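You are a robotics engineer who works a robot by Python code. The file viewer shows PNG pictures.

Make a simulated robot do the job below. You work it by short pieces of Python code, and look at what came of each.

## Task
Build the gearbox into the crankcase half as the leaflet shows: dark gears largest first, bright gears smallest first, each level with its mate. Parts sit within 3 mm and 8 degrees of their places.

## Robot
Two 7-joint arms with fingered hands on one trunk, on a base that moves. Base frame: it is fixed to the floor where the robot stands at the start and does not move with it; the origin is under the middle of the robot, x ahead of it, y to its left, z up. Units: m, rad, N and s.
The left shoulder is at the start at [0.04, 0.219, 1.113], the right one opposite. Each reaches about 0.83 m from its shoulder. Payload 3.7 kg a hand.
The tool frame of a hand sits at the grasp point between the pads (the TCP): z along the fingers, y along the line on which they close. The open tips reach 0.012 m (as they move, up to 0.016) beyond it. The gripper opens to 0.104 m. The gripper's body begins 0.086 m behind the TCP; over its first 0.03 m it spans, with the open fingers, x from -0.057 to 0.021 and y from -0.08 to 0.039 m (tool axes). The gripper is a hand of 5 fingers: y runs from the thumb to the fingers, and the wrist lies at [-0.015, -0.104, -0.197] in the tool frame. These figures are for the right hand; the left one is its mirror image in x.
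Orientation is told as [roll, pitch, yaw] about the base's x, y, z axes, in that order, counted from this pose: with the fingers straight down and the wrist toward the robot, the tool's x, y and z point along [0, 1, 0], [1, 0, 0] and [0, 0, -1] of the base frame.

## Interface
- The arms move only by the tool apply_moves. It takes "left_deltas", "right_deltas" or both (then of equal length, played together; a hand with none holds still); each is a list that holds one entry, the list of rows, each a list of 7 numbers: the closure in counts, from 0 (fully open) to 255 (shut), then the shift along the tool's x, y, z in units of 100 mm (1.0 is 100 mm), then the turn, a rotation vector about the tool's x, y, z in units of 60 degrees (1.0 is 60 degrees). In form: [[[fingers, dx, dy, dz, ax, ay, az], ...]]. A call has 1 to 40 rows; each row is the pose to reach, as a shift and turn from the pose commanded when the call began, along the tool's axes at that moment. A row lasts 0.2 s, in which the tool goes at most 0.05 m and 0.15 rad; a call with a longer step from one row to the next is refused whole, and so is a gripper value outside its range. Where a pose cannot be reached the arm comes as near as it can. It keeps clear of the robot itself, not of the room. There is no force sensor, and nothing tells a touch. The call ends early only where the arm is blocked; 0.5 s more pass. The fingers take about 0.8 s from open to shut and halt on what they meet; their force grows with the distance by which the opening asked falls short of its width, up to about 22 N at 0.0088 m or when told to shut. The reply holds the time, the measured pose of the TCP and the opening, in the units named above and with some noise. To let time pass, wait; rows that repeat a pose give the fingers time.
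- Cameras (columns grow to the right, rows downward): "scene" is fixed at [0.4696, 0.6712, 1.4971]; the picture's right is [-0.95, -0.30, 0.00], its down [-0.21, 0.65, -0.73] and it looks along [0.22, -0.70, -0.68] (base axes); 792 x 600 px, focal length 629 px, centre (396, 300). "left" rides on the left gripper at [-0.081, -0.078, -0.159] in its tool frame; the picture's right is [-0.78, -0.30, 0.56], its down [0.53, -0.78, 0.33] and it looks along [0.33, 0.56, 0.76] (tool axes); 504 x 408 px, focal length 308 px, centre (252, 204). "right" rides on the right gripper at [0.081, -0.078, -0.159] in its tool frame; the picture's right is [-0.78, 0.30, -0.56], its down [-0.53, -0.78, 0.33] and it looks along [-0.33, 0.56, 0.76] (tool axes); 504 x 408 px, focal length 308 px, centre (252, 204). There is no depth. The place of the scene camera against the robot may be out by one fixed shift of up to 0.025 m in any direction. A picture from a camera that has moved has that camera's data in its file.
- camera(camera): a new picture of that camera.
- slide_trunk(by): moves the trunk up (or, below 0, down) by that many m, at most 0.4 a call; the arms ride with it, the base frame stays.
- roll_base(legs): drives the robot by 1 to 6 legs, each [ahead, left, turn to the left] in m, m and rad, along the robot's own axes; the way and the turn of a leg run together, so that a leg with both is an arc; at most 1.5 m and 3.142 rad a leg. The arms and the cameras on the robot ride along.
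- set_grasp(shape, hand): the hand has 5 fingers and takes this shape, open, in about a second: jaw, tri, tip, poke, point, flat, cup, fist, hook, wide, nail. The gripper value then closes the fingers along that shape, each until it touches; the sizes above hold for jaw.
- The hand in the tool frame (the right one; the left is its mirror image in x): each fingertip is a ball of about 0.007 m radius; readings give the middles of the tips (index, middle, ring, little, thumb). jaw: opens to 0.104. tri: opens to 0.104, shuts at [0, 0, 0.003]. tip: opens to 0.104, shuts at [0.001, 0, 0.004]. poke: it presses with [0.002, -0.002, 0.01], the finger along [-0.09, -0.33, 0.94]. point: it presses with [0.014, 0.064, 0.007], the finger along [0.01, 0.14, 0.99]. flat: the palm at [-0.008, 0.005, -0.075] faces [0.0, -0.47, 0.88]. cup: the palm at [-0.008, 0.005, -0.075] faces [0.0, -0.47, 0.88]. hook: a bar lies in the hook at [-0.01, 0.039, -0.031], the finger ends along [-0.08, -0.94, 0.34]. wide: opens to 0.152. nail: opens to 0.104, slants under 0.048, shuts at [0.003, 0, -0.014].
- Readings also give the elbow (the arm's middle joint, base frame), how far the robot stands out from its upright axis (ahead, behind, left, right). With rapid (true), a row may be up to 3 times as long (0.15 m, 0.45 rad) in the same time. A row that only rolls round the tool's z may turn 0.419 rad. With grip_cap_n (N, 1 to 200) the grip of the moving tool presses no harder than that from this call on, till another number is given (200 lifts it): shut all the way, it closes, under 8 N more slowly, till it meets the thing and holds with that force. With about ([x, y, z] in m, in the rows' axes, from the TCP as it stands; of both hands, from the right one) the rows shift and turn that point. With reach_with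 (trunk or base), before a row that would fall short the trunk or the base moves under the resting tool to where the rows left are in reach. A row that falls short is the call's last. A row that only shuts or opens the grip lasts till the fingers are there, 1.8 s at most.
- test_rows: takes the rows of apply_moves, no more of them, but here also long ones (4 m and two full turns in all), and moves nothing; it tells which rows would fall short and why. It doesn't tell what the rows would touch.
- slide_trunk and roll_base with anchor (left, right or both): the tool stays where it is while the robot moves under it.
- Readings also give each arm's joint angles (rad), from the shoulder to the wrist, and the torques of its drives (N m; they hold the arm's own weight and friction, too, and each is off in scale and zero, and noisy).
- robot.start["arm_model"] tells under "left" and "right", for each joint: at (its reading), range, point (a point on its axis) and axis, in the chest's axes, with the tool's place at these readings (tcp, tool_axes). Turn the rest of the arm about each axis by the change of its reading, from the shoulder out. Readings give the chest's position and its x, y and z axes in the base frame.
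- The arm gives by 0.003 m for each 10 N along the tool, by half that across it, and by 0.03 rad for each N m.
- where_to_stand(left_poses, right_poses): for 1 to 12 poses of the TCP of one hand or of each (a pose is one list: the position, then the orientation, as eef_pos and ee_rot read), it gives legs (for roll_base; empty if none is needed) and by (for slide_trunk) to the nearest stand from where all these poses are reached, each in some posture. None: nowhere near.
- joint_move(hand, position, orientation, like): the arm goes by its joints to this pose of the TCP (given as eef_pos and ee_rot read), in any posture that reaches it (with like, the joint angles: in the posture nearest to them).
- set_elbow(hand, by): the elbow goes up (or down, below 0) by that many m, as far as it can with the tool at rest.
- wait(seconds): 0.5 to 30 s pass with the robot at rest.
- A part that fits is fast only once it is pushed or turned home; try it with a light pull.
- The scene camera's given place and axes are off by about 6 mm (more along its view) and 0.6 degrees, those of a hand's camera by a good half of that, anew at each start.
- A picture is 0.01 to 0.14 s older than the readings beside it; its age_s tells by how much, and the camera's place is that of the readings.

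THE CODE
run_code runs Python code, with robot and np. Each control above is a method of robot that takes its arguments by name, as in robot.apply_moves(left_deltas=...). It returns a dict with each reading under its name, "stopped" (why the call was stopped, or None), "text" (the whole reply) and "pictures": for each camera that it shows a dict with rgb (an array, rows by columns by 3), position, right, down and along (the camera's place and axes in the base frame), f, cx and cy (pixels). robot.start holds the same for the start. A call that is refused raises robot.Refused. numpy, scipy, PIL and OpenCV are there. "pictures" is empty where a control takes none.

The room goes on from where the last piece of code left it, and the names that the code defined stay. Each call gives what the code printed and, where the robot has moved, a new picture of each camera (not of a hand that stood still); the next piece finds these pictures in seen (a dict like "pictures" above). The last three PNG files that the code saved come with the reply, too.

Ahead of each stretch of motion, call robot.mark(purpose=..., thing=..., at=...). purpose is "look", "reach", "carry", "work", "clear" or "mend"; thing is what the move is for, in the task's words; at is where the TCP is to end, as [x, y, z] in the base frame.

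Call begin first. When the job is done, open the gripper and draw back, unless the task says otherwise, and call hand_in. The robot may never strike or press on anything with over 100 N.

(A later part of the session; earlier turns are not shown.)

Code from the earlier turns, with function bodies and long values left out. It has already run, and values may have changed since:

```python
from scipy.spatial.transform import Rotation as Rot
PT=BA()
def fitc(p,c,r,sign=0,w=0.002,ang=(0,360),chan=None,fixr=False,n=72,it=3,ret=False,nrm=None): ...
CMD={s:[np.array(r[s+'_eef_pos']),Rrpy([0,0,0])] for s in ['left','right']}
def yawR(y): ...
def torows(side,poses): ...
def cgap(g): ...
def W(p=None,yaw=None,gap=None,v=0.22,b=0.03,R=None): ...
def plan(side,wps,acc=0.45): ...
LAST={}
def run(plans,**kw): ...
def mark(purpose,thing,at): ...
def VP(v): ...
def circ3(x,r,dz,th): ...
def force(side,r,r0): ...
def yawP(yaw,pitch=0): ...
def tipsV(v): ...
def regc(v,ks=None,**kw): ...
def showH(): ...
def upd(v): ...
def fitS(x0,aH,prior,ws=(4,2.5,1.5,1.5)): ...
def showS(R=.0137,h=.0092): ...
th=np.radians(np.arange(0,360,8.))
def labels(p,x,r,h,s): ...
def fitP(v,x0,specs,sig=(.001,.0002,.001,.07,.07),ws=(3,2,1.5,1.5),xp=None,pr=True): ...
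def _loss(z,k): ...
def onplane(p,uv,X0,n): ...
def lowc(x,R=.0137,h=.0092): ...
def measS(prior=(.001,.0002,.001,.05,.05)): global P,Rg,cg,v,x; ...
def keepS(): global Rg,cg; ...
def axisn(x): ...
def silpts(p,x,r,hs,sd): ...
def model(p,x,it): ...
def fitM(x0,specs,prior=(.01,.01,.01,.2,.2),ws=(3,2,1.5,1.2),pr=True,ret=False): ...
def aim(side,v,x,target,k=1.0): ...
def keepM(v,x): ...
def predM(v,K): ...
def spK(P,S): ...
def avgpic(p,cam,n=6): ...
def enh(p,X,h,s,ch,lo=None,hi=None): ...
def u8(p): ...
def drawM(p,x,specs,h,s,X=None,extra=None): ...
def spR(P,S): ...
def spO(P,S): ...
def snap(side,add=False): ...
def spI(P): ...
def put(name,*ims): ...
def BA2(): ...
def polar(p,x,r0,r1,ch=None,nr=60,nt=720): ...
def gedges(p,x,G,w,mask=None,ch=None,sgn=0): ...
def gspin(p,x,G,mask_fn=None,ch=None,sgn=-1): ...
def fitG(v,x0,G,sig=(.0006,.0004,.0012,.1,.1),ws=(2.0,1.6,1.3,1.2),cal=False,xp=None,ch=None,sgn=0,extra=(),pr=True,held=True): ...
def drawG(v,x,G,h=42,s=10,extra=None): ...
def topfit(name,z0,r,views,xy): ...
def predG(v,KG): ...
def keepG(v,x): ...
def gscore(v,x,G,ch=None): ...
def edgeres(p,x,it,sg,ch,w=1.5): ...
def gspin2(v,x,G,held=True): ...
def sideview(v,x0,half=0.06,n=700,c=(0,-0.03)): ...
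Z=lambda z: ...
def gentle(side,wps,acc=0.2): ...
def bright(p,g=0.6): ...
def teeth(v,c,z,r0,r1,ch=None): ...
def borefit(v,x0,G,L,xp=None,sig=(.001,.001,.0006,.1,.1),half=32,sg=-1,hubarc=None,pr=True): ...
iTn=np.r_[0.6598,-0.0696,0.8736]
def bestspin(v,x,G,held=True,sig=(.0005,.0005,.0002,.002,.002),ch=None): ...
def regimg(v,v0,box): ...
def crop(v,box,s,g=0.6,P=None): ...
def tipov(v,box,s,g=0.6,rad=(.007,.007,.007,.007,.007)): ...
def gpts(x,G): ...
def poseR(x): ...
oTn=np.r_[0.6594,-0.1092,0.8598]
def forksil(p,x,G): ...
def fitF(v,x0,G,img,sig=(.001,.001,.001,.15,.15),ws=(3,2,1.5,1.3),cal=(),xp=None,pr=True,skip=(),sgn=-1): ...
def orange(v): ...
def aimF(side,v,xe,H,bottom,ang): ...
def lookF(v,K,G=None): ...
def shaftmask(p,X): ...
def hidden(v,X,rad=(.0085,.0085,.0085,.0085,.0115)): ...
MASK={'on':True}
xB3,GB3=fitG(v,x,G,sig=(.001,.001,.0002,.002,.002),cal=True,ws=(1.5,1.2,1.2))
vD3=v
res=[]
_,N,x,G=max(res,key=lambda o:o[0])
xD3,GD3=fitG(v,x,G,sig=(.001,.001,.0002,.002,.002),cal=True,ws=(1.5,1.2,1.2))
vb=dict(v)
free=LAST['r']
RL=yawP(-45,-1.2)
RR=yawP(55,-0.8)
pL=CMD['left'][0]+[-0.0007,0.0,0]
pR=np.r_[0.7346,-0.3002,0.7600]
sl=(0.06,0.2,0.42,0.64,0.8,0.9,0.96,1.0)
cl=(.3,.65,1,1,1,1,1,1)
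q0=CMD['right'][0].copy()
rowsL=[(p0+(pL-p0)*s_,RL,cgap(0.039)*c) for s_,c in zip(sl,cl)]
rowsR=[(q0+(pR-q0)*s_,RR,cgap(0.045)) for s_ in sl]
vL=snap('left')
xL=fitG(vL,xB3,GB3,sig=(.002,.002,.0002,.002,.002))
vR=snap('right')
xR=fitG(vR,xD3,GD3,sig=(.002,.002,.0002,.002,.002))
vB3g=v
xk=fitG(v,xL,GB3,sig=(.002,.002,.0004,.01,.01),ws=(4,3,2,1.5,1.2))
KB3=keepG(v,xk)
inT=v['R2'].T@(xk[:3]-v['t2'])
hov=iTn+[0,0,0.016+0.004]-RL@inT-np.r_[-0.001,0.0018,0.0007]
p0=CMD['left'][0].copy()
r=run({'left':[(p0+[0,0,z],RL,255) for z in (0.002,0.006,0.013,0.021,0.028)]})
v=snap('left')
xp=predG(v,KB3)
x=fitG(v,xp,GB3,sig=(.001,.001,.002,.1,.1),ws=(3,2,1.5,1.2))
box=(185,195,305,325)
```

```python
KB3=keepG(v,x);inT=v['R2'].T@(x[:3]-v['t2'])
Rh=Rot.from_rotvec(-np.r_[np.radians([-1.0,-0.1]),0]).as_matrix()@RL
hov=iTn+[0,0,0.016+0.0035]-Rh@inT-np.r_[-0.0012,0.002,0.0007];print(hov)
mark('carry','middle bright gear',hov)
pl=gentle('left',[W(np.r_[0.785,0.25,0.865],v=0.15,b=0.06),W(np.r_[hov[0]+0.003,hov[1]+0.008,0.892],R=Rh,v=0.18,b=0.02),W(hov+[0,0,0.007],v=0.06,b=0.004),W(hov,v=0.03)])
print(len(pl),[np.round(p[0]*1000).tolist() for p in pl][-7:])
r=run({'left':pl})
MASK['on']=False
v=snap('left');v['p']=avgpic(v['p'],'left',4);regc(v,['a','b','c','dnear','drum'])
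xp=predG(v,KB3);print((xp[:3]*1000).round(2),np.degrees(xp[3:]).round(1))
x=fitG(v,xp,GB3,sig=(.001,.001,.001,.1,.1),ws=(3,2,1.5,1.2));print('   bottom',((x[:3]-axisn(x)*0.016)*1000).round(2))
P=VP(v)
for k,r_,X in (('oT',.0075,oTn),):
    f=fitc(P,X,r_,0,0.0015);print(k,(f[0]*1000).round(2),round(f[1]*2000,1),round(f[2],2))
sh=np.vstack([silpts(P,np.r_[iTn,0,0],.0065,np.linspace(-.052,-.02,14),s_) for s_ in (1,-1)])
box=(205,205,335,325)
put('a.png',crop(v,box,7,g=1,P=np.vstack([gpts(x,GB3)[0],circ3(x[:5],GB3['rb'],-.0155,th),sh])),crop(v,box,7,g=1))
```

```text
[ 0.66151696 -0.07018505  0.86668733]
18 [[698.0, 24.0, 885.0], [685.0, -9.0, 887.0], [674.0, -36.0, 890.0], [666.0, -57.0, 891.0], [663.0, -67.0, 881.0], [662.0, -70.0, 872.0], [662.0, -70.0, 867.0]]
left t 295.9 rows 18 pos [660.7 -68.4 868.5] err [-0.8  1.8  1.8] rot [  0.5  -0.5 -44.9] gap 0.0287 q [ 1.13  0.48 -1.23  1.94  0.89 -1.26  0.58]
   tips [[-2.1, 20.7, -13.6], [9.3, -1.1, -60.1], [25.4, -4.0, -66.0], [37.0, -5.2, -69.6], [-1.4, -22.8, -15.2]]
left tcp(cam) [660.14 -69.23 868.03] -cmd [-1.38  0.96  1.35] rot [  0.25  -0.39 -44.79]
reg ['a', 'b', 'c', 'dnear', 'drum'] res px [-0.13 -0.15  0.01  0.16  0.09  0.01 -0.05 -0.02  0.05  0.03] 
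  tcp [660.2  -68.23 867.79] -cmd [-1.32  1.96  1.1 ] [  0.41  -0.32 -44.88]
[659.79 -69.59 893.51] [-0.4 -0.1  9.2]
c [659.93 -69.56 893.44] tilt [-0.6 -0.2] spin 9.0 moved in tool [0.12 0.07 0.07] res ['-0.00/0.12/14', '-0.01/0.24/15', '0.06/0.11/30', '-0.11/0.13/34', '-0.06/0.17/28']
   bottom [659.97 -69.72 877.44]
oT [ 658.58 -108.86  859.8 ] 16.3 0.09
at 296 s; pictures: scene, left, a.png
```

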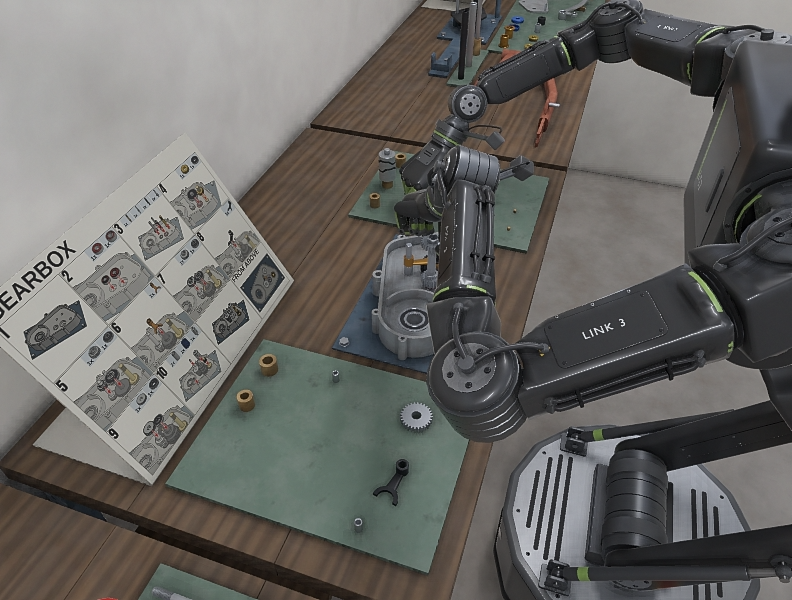

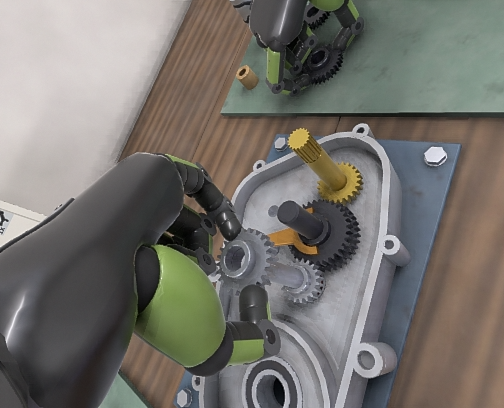

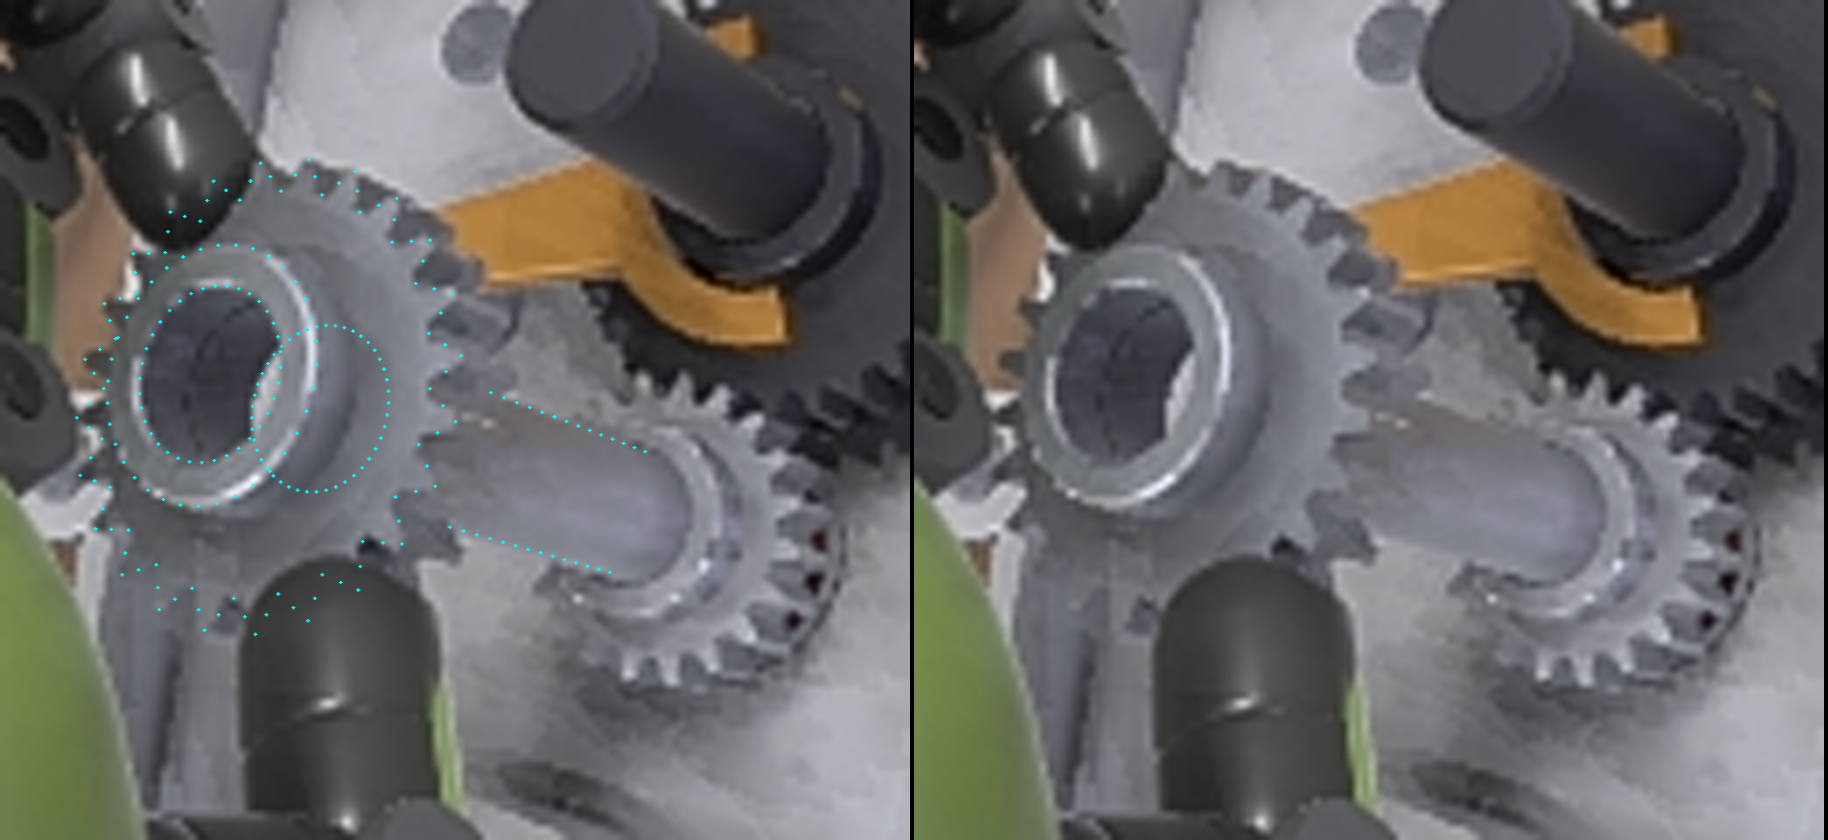

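```python
KB3=keepG(v,x);p0,Rc=CMD['left'];p0=p0.copy();free=LAST['r']
pa=p0+[-0.0001,0.0003,0]
mark('carry','middle bright gear',pa-[0,0,0.015])
rows=[(pa-[0,0,z],Rc,255) for z in (0.0012,0.003,0.005,0.008,0.0115,0.015)]
r=run({'left':rows});print(force('left',r,free).round(1))
v=snap('left');regc(v,['a','b','c','dnear'])
xp=predG(v,KB3);x=fitG(v,xp,GB3,sig=(.001,.001,.002,.1,.1),ws=(3,2,1.5,1.2))
put('a.png',crop(v,box,7,g=1,P=np.vstack([gpts(x,GB3)[0],circ3(np.r_[iTn,0,0],.0055,0,th)])),crop(v,box,7,g=1))
```

```text
left t 297.5 rows 6 pos [660.4 -68.4 853.4] err [-1.   1.5  1.7] rot [  0.5  -0.5 -44.9] gap 0.0289 q [ 1.1   0.48 -1.25  1.93  0.86 -1.24  0.57]
   tips [[-2.1, 20.7, -13.6], [9.3, -1.1, -60.1], [25.4, -4.0, -66.0], [37.0, -5.2, -69.6], [-1.4, -22.8, -15.2]]
[-0.3  0.7  1.4]
left tcp(cam) [661.19 -68.2  853.59] -cmd [-0.22  1.68  1.9 ] rot [  0.34  -0.48 -44.78]
reg ['a', 'b', 'c', 'dnear'] res px [ 0.06 -0.13 -0.09  0.09  0.09 -0.02 -0.03  0.04] 
  tcp [660.09 -68.08 853.25] -cmd [-1.32  1.81  1.56] [  0.31  -0.38 -44.87]
c [659.98 -69.44 878.77] tilt [-0.3 -0.3] spin 8.9 moved in tool [0.05 0.17 0.13] res ['-0.06/0.13/14', '0.19/0.24/15', '0.08/0.14/31', '-0.09/0.15/32', '-0.14/0.18/28']
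at 298 s; pictures: scene, left, a.png
```

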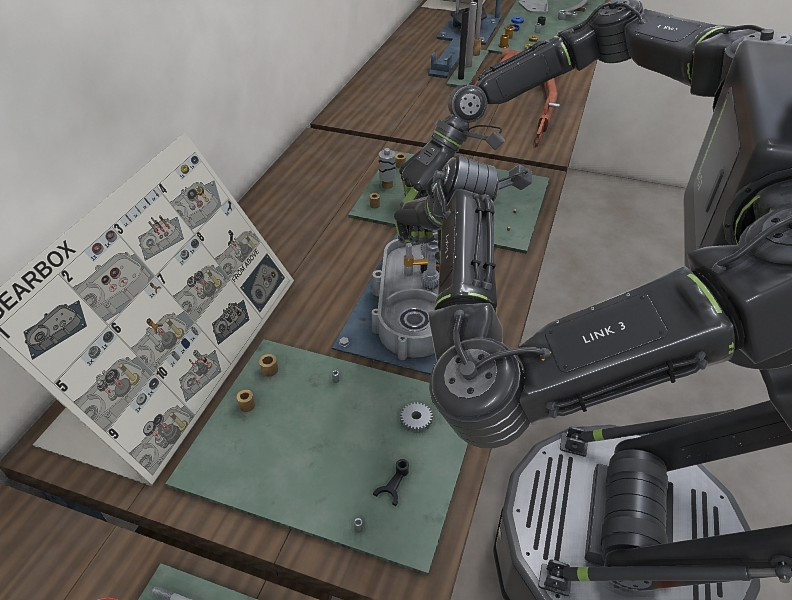

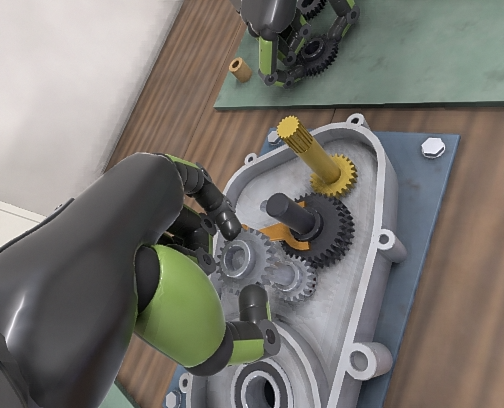

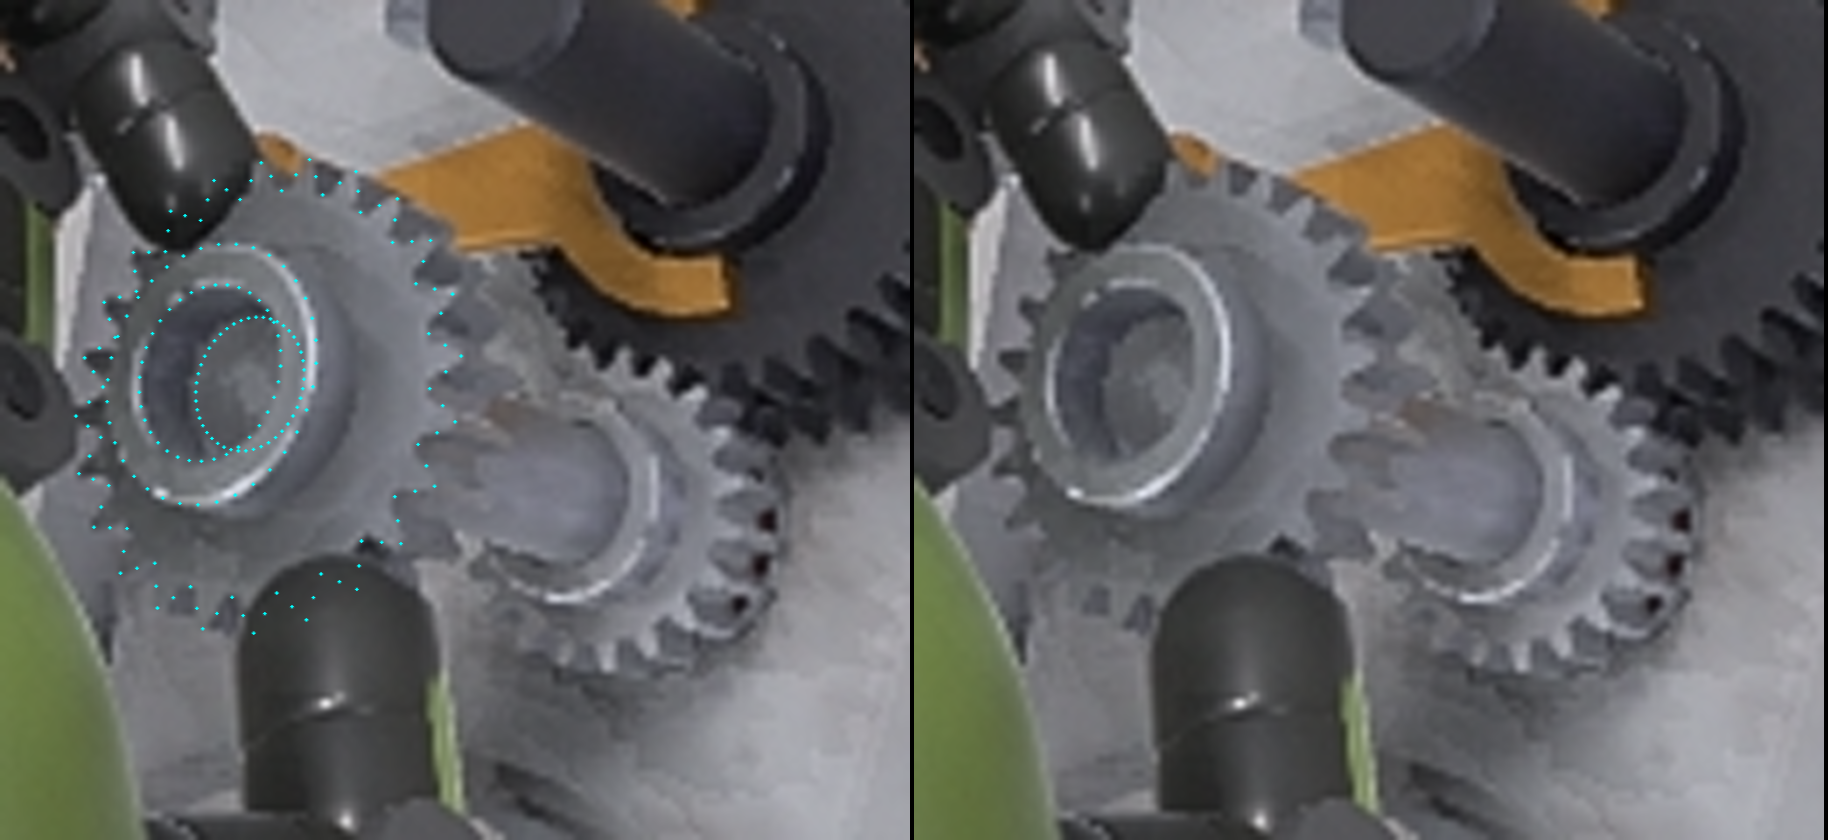

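```python
v=snap('right');v['p']=avgpic(v['p'],'right',4);regc(v,['b','FR']);vD3g=v
xk=fitG(v,xR,GD3,sig=(.002,.002,.0004,.01,.01),ws=(4,3,2,1.5,1.2));xD3g=xk;KD3=keepG(v,xk)
print('D3 in tool',v['R2'].T@(xk[:3]-v['t2'])*1000)
p0,Rc=CMD['left'];p0=p0.copy();q0=CMD['right'][0].copy()
mark('clear','middle bright gear',p0+[0,0,0.04])
g=cgap(0.040)
r=run({'left':[(p0,Rc,g)]})
r=run({'left':[(p0+[0,0,z],Rc,g) for z in (0.003,0.012,0.025,0.036,0.04)],'right':[(q0+[0,0,z],RR,255) for z in (0.002,0.006,0.013,0.021,0.028)]})
MASK['on']=True
v=snap('left');v['p']=avgpic(v['p'],'left',3);regc(v,['a','b','c','dnear','drum']);vB3done=v
x=bestspin(v,np.r_[0.660,-0.0693,0.8353,0,0,0],GB3);xx=fitG(v,x,GB3,sig=(.001,.001,.004,.02,.02));a=drawG(v,xx,GB3,h=50,s=8)
MASK['on']=False
v=snap('right');v['p']=avgpic(v['p'],'right',4);v['t2'],v['R2']=v['t'],v['R']
xp=predG(v,KD3);print((xp[:3]*1000).round(2),np.degrees(xp[3:]).round(1))
x=fitG(v,xp,GD3,sig=(.001,.001,.002,.1,.1),ws=(3,2,1.5,1.2))
boxR=(210,195,320,325)
put('a.png',a);put('b.png',crop(vD3g,boxR,7,P=gpts(xk,GD3)[0]),crop(v,boxR,7,P=gpts(xp,GD3)[0]))
```

```text
right tcp(cam) [ 735.62 -299.74  761.54] -cmd [1.02 0.46 1.54] rot [ 0.06 -0.86 55.16]
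reg ['b', 'FR'] res px [ 0.    0.01 -0.    0.01] 
  tcp [ 735.85 -300.63  760.92] -cmd [ 1.25 -0.43  0.92] [ 2.000e-02 -7.900e-01  5.512e+01]
c [ 735.44 -299.92  787.08] tilt [-0.1  0.1] spin 0.4 moved in tool [-0.1   0.13  0.08] res ['-0.24/0.36/11', '0.12/0.13/15', '0.05/0.13/27', '-0.21/0.24/36', '-0.06/0.18/30']
D3 in tool [  0.74335346   0.71427812 -26.15153514]
left t 298.8 rows 1 pos [660.3 -68.5 853.8] err [-1.1  1.4  2.1] rot [  0.5  -0.5 -44.9] gap 0.0399 q [ 1.1   0.48 -1.25  1.93  0.86 -1.24  0.57]
   tips [[-1.2, 26.8, -13.0], [9.8, -4.4, -48.5], [25.0, -5.9, -57.9], [35.7, -8.6, -63.1], [-2.4, -28.3, -14.6]]
left t 301.1 rows 5 pos [659.4 -68.9 892.2] err [-2.   1.   0.5] rot [  0.5  -0.5 -44.9] gap 0.0399 q [ 1.17  0.48 -1.2   1.96  0.94 -1.31  0.58]
   tips [[-1.2, 26.8, -13.0], [8.5, -4.3, -46.1], [24.3, -7.2, -55.7], [36.3, -7.9, -60.3], [-2.4, -28.3, -14.6]]
right t 301.1 rows 5 pos [ 735.3 -300.5  789.1] err [ 0.7 -0.3  1.1] rot [ 0.1 -0.7 55.1] gap 0.0354 q [ 1.42  0.97 -1.78  1.52  1.9  -0.65 -0.64]
   tips [[2.7, 25.3, -13.8], [-8.4, -2.1, -59.3], [-24.4, -5.0, -65.0], [-37.1, -6.5, -70.1], [3.0, -27.5, -15.0]]
left tcp(cam) [660.34 -69.08 893.02] -cmd [-1.08  0.81  1.33] rot [  0.33  -0.51 -44.88]
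reg ['a', 'b', 'c', 'dnear', 'drum'] res px [ 0.1  -0.1   0.01  0.07  0.02 -0.   -0.   -0.   -0.12  0.06] 
  tcp [659.66 -68.19 892.51] -cmd [-1.76  1.7   0.83] [  0.39  -0.36 -44.94]
[np.float32(22.3), np.float32(22.3), np.float32(19.3), np.float32(19.1), np.float32(15.9), np.float32(17.6), np.float32(18.3), np.float32(22.3)]
c [660.57 -69.1  835.57] tilt [-0.1 -0.2] spin 14.6 moved in tool [-0.04 -0.07 -0.2 ] res ['-0.12/0.18/21', '0.05/0.11/19', '0.06/0.13/40', '-0.71/0.71/3', '-0.07/0.30/21']
right tcp(cam) [ 736.   -300.31  788.58] -cmd [ 1.4  -0.11  0.58] rot [ 0.1  -0.64 55.08]
[ 735.67 -299.56  814.74] [-0.1  0.2  0.4]
c [ 735.85 -299.43  814.14] tilt [-0.6  0.9] spin 0.4 moved in tool [-0.07  0.2   0.59] res ['-0.12/0.27/14', '0.17/0.21/18', '0.13/0.17/32', '-0.12/0.23/31', '-0.25/0.35/31']
at 301 s; pictures: scene, right, left, a.png, b.png
```

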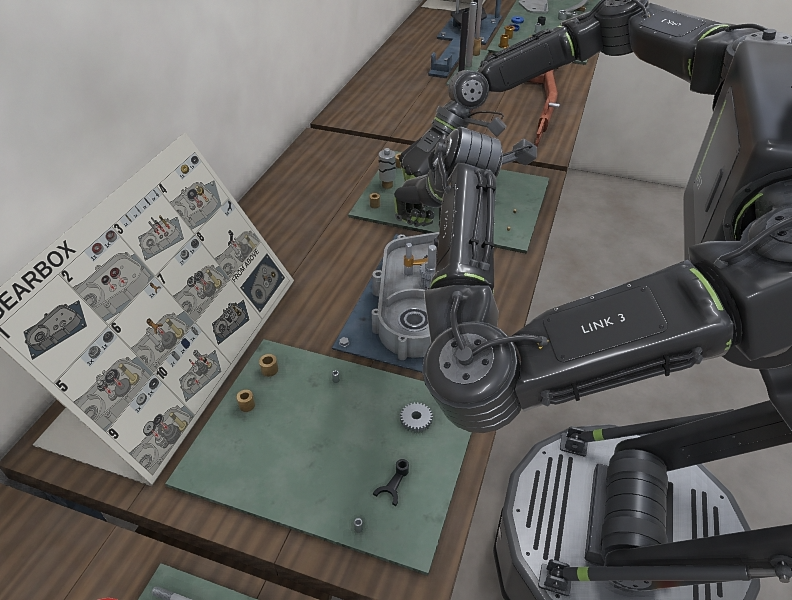

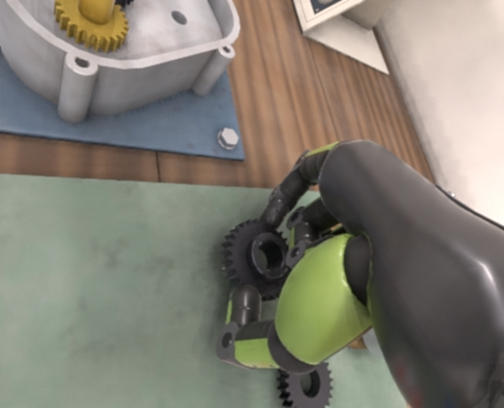

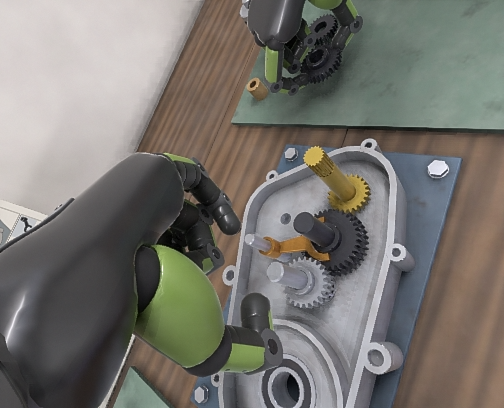

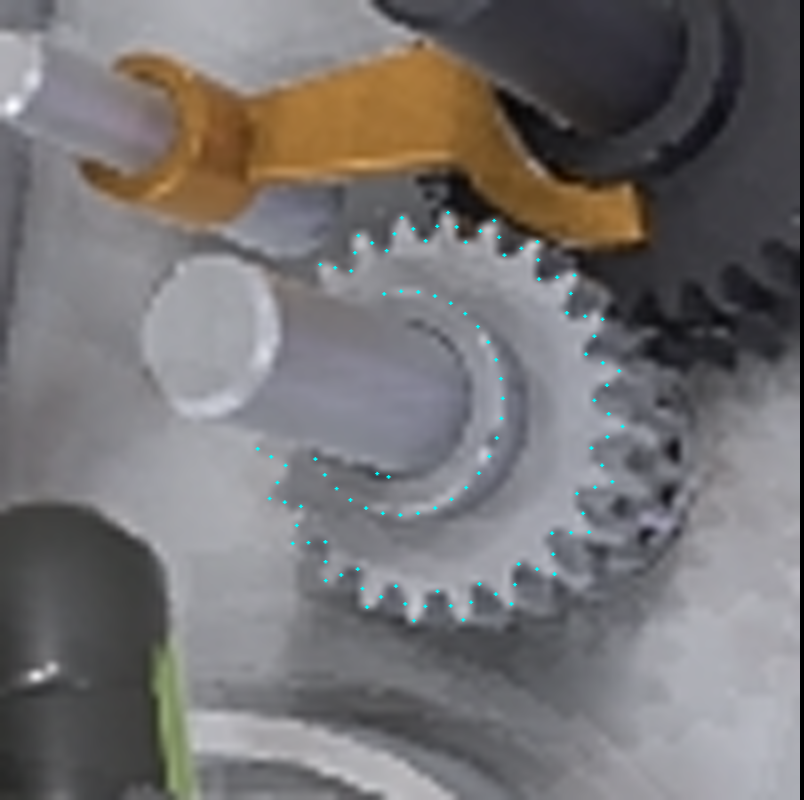

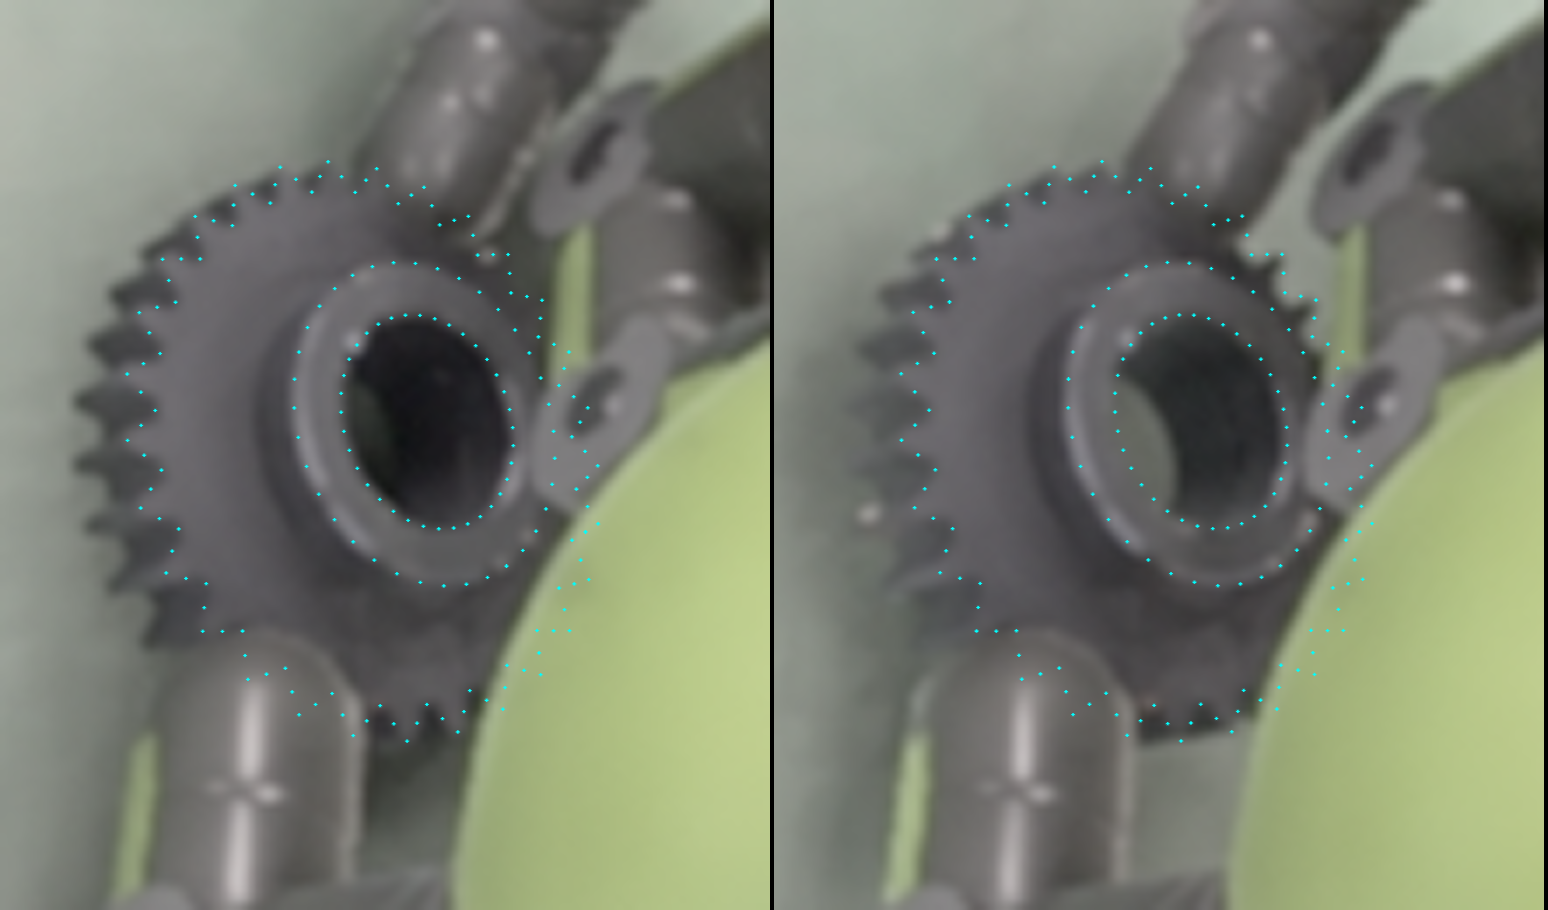

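```python
KD3=keepG(v,x);vD3l=v;xD3l=x
for Y in (-180,-170,-160):
    Rp=yawR(Y);hv=np.r_[PT['dfork'][:2],0.820]-Rp@np.r_[0.0035,0.0015,0]
    pl=plan('left',[W(np.r_[0.64,0.08,0.89],yaw=-100,v=0.25,b=0.06),W(hv+[0.003,-0.02,0.03],yaw=Y,v=0.25,b=0.03),W(hv,v=0.12)])
    tail=[(hv-[0,0,0.041],Rp,0),(hv+[0,0,0.04],Rp,0),(np.r_[0.66,0.08,0.90],yawR(Y+45),0),(np.r_[0.70,-0.086,0.90],yawR(Y+80),0),(np.r_[0.70,-0.086,0.836],yawR(Y+80),0)]
    t=robot.test_rows(left_deltas=[torows('left',pl+tail)]);print(Y,len(pl),t['text'][:420])
```

```text
-180 20 every row is in reach
left fingertips at the last pose, as now bent (base frame): [[0.693, -0.111, 0.85], [0.709, -0.082, 0.884], [0.725, -0.082, 0.893], [0.736, -0.083, 0.898], [0.702, -0.057, 0.852]]
-170 19 every row is in reach
left fingertips at the last pose, as now bent (base frame): [[0.698, -0.111, 0.85], [0.708, -0.08, 0.884], [0.724, -0.077, 0.893], [0.735, -0.076, 0.898], [0.697, -0.056, 0.852]]
-160 18 every row is in reach
left fingertips at the last pose, as now bent (base frame): [[0.703, -0.111, 0.85], [0.707, -0.079, 0.884], [0.723, -0.073, 0.893], [0.733, -0.07, 0.898], [0.692, -0.057, 0.852]]
at 301 s; pictures: scene
```

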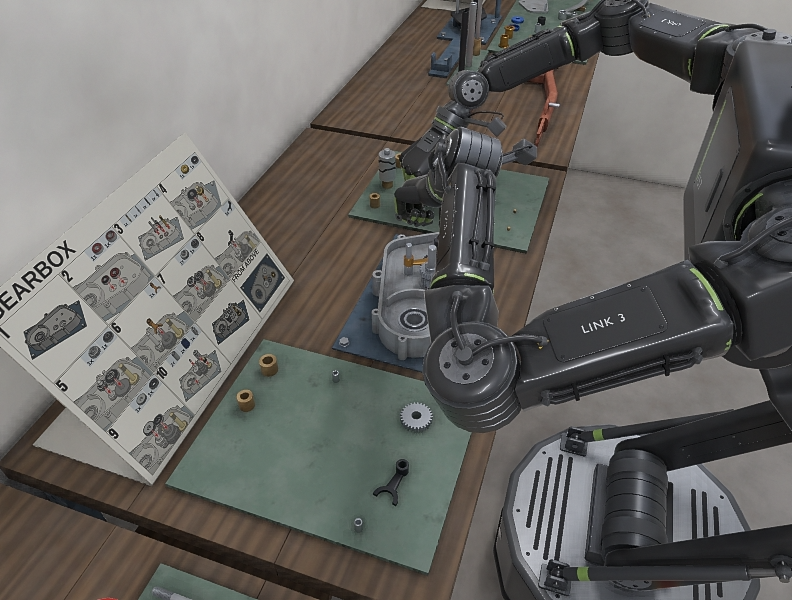

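```python
Y=-170;Rp=yawR(Y);hv=np.r_[PT['dfork'][:2],0.820]-Rp@np.r_[0.0035,0.0015,0]-np.r_[-0.001,0.001,0]
plL=plan('left',[W(np.r_[0.64,0.08,0.89],yaw=-100,v=0.24,b=0.06),W(hv+[0.003,-0.02,0.03],yaw=Y,v=0.24,b=0.03),W(hv,v=0.12)])
inT=vD3l['R2'].T@(xD3l[:3]-vD3l['t2'])
Rh=Rot.from_rotvec(-np.r_[np.radians([-0.5,0.7]),0]).as_matrix()@RR
hov=oTn+[0,0,0.016+0.0035]-Rh@inT-np.r_[0.0012,0,0.0003];print(hov)
plR=gentle('right',[W(np.r_[0.725,-0.26,0.872],v=0.12,b=0.05),W(np.r_[hov[0]+0.003,hov[1]-0.001,0.889],R=Rh,v=0.13,b=0.02),W(hov+[0,0,0.008],v=0.06,b=0.004),W(hov,v=0.03)])
print(len(plL),len(plR),[np.round(p[0]*1000).tolist() for p in plR])
mark('carry','third dark gear',hov)
r=run({'left':plL,'right':plR})
v=snap('right');v['p']=avgpic(v['p'],'right',6);regc(v,['dnear','f','crank','c','e','d'])
xp=predG(v,KD3);print((xp[:3]*1000).round(2),np.degrees(xp[3:]).round(1))
x=fitG(v,xp,GD3,sig=(.001,.001,.001,.1,.1),ws=(3,2,1.5,1.2));print('   bottom',((x[:3]-axisn(x)*0.016)*1000).round(2))
P=VP(v)
f=fitc(P,iTn,.0065,0,0.0015);print('iT',(f[0]*1000).round(2),round(f[1]*2000,1),round(f[2],2))
sh=np.vstack([circ3(np.r_[oTn,0,0],.008,-.001,th)])
boxR=(190,195,320,325)
put('a.png',crop(v,boxR,7,g=.7,P=np.vstack([gpts(x,GD3)[0],circ3(x[:5],GD3['rb'],-.0155,th),sh])),crop(v,boxR,7,g=.7))
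```

```text
[ 0.65874483 -0.10982652  0.85343062]
20 15 [[734.0, -297.0, 795.0], [732.0, -291.0, 808.0], [730.0, -282.0, 827.0], [727.0, -270.0, 846.0], [721.0, -253.0, 862.0], [713.0, -233.0, 873.0], [704.0, -211.0, 878.0], [695.0, -188.0, 880.0], [685.0, -166.0, 883.0], [675.0, -143.0, 885.0], [666.0, -122.0, 888.0], [661.0, -111.0, 879.0], [659.0, -110.0, 867.0], [659.0, -110.0, 858.0], [659.0, -110.0, 853.0]]
left t 306.0 rows 20 pos [604.6 275.  820.8] err [-0.6  2.4  0.8] rot [-1.000e-01 -2.000e-01 -1.697e+02] gap 0.0399 q [ 1.36  0.93 -1.57  1.44  1.88 -1.89 -2.42]
   tips [[-1.2, 26.8, -13.0], [8.5, -4.3, -46.1], [24.3, -7.2, -55.7], [36.3, -7.9, -60.3], [-2.4, -28.3, -14.6]]
right t 306.0 rows 20 pos [ 659.4 -109.3  853.9] err [0.7 0.5 0.5] rot [-0.1 -1.5 55. ] gap 0.0356 q [ 1.65  0.71 -1.9   1.97  1.22 -0.66  0.47]
   tips [[2.7, 25.3, -13.8], [-8.4, -2.1, -59.3], [-24.9, -3.4, -65.2], [-37.1, -6.5, -70.1], [1.5, -26.6, -13.7]]
right tcp(cam) [ 660.73 -110.52  853.95] -cmd [ 1.99 -0.7   0.52] rot [-0.15 -1.43 55.08]
reg ['dnear', 'f', 'crank', 'c', 'e', 'd'] res px [ 0.16 -0.08  0.12  0.03 -0.01 -0.12 -0.1   0.05 -0.26  0.12  0.04 -0.01] 
  tcp [ 660.81 -110.3   853.91] -cmd [ 2.06 -0.47  0.48] [-0.15 -1.41 55.02]
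[ 660.37 -109.62  879.47] [-0.1  0.2  0.4]
c [ 660.18 -109.96  879.82] tilt [ 0.1 -1.3] spin 0.8 moved in tool [-0.04 -0.37 -0.36] res ['-0.05/0.53/11', '0.33/0.46/16', '0.02/0.33/30', '0.12/0.80/36', '-0.19/0.21/29']
   bottom [ 660.53 -109.94  863.83]
iT [659.23 -69.69 873.6 ] 13.3 0.19
at 306 s; pictures: scene, right, left, a.png
```

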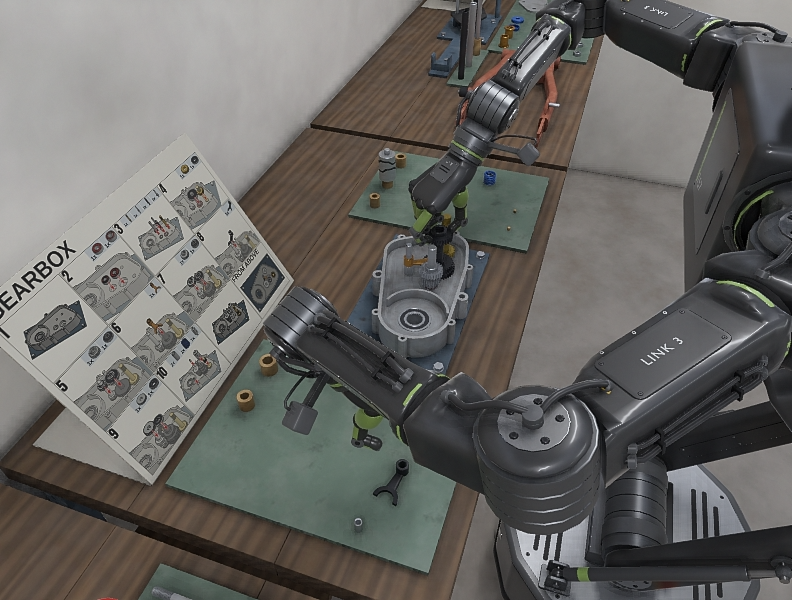

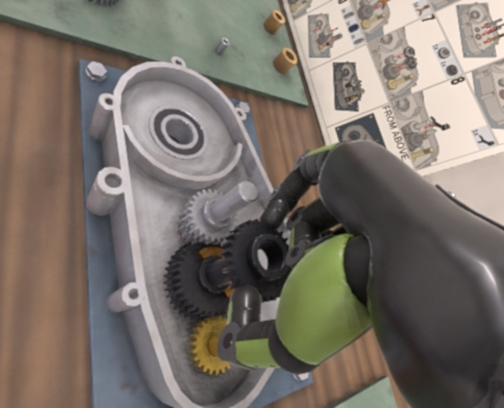

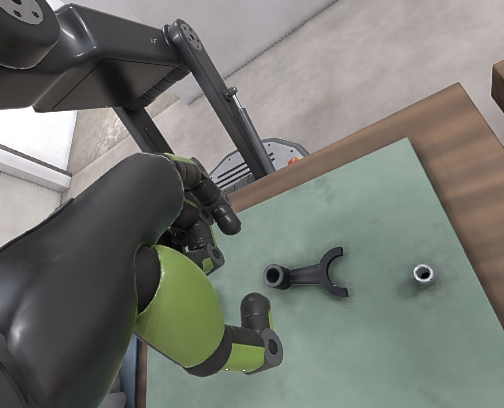

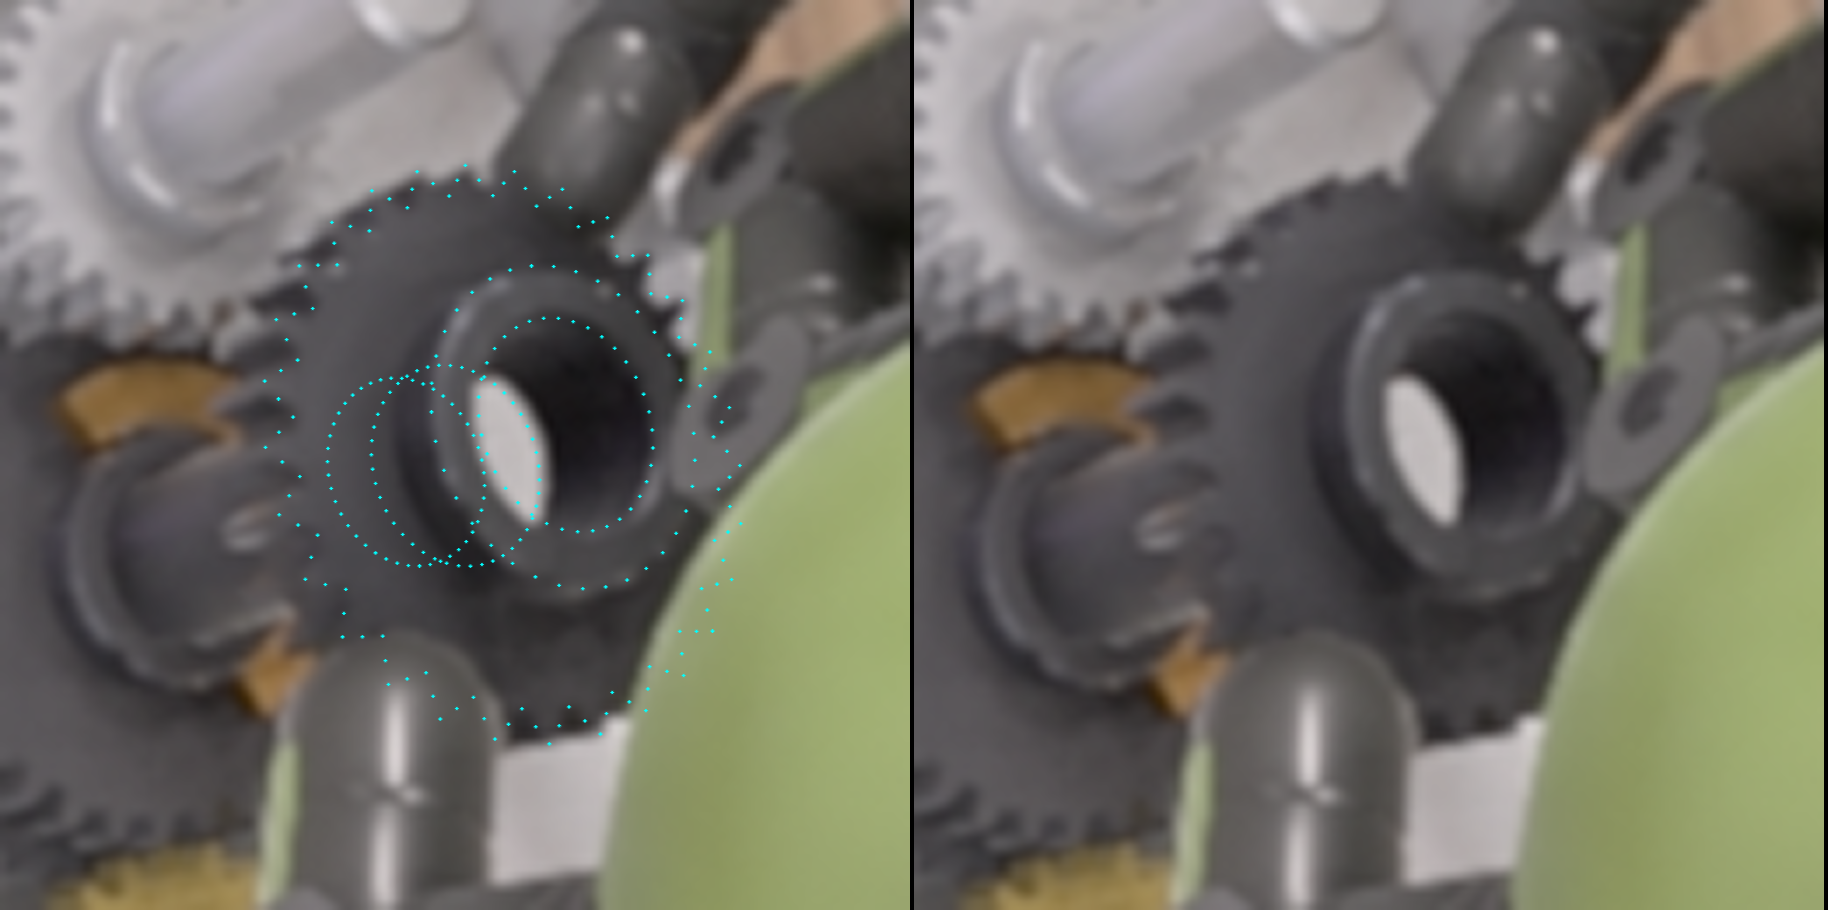

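```python
KD3=keepG(v,(x+xp)/2);p0,Rc=CMD['right'];p0=p0.copy();free=LAST['r']
pa=p0+[-0.0013,0.0004,-0.0025]
mark('carry','third dark gear',pa-[0,0,0.012])
r=run({'right':[(p0+(pa-p0)*0.6,Rc,255),(pa,Rc,255)]})
v=snap('right');v['p']=avgpic(v['p'],'right',4);regc(v,['dnear','f','crank','c','e','d'])
xp=predG(v,KD3);print((xp[:3]*1000).round(2),np.degrees(xp[3:]).round(1),'bottom',((xp[:3]-axisn(xp)*0.016)*1000).round(2))
P=VP(v);f=fitc(P,iTn,.0065,0,0.0015);print('iT',(f[0]*1000).round(2),round(f[1]*2000,1),round(f[2],2))
put('a.png',crop(v,(235,230,295,290),13,g=.7,P=np.vstack([circ3(xp[:5],GD3['rb'],0,th),circ3(xp[:5],GD3['rb'],-.0155,th),sh])),crop(v,(235,230,295,290),13,g=.7))
```

```text
right t 306.9 rows 2 pos [ 658.1 -108.4  850.6] err [ 0.7  1.  -0.3] rot [-0.1 -1.5 55. ] gap 0.0356 q [ 1.65  0.71 -1.9   1.97  1.21 -0.66  0.48]
   tips [[2.7, 25.3, -13.8], [-8.4, -2.1, -59.3], [-24.9, -3.4, -65.2], [-37.1, -6.5, -70.1], [1.5, -26.6, -13.7]]
right tcp(cam) [ 659.78 -109.27  850.65] -cmd [ 2.33  0.16 -0.28] rot [-0.16 -1.49 55.  ]
reg ['dnear', 'f', 'crank', 'c', 'e', 'd'] res px [ 0.08 -0.07  0.1   0.13 -0.03  0.08 -0.03  0.06 -0.4  -0.2   0.13 -0.01] 
  tcp [ 659.73 -109.14  851.39] -cmd [2.28 0.28 0.46] [-0.12 -1.52 55.05]
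[ 659.18 -108.68  877.12] [ 0.1 -0.6  0.6] bottom [ 659.34 -108.66  861.12]
iT [659.07 -69.45 873.6 ] 13.1 0.18
at 307 s; pictures: scene, a.png
```

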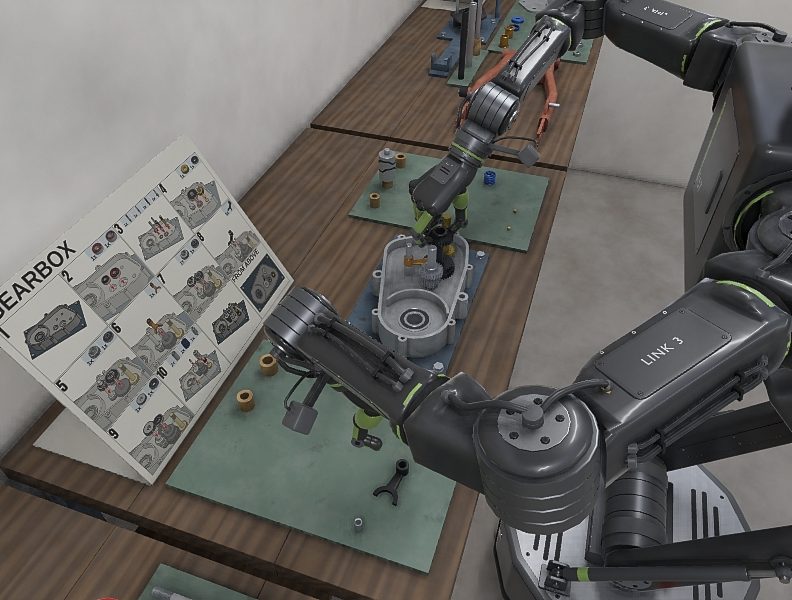

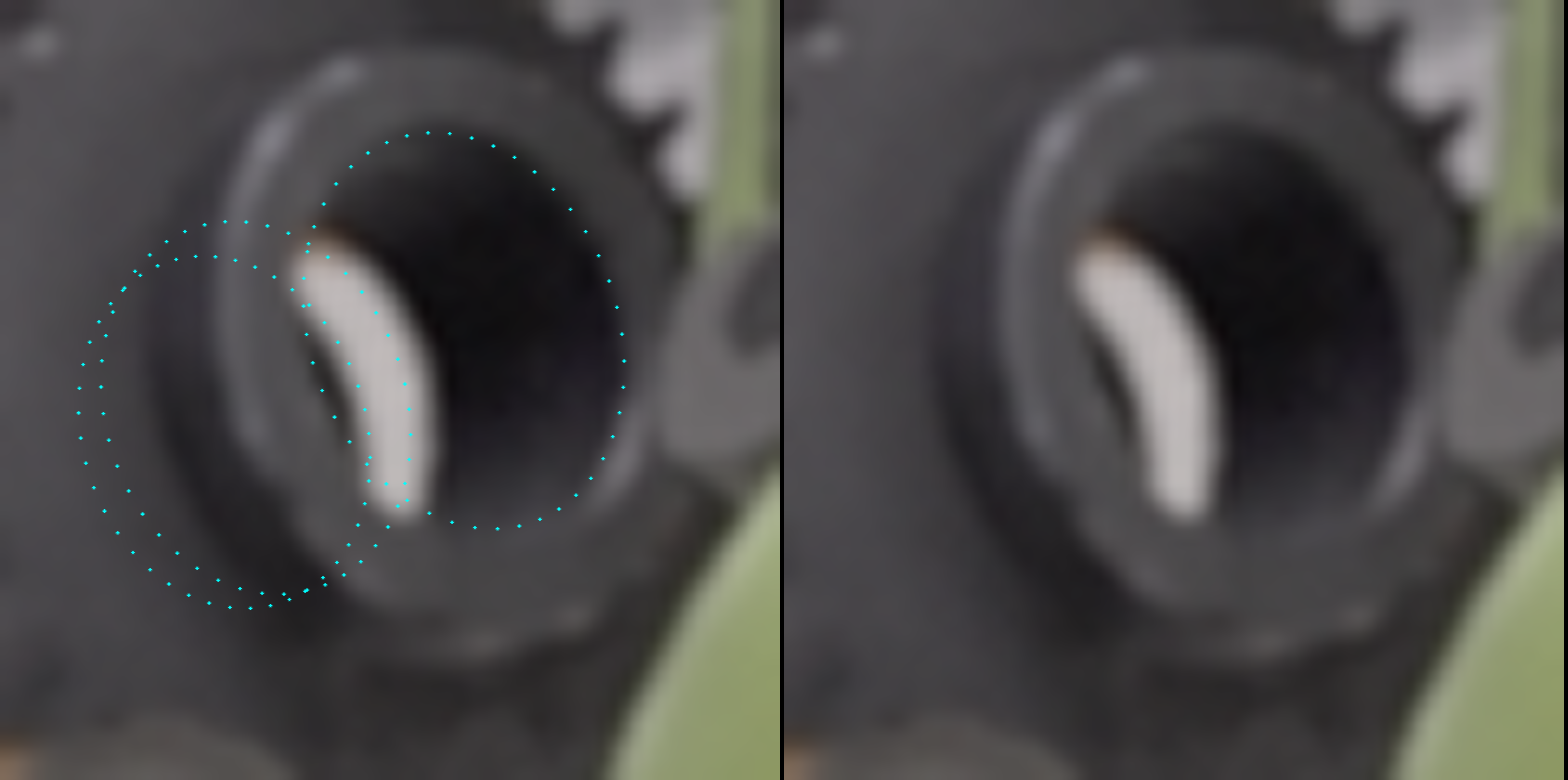

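```python
vD3h=v
for L in (0.015,):
    borefit(vD3,xD3,GD3,L,sg=-1,half=45);borefit(vD3g,xD3g,GD3,L,sg=-1,half=28);borefit(vD3l,xD3l,GD3,L,sg=-1,half=35)
    y0=xp.copy();y0[4]-=0.03
    z=borefit(v,y0,GD3,L,half=35,xp=xp);print('   bottom',((z[:3]-axisn(z)*0.016)*1000).round(2))
put('a.png',*[crop(vv,(235,230,295,290),10,g=.6,P=np.vstack([circ3(xx[:5],GD3['rb'],0,th),circ3(xx[:5],GD3['rb'],-.0155,th)])) for vv,xx in ((vD3g,xD3g),(vD3l,xD3l),(v,z))])
```

```text
c [ 735.33 -300.08  787.09] tilt deg [ 0.3 -1.4] moved in tool [ 0.27 -0.18 -0.  ] med px 0.11
c [ 735.54 -299.92  787.  ] tilt deg [1.8 1.8] moved in tool [-0.08  0.05  0.08] med px 0.12
c [ 736.03 -299.21  814.02] tilt deg [-1.6 -0.1] moved in tool [-0.02  0.28  0.13] med px 0.26
c [ 659.51 -108.35  877.38] tilt deg [-0.7 -1. ] moved in tool [-0.08  0.47 -0.25] med px 0.18
   bottom [ 659.78 -108.55  861.39]
at 307 s; pictures: a.png
```

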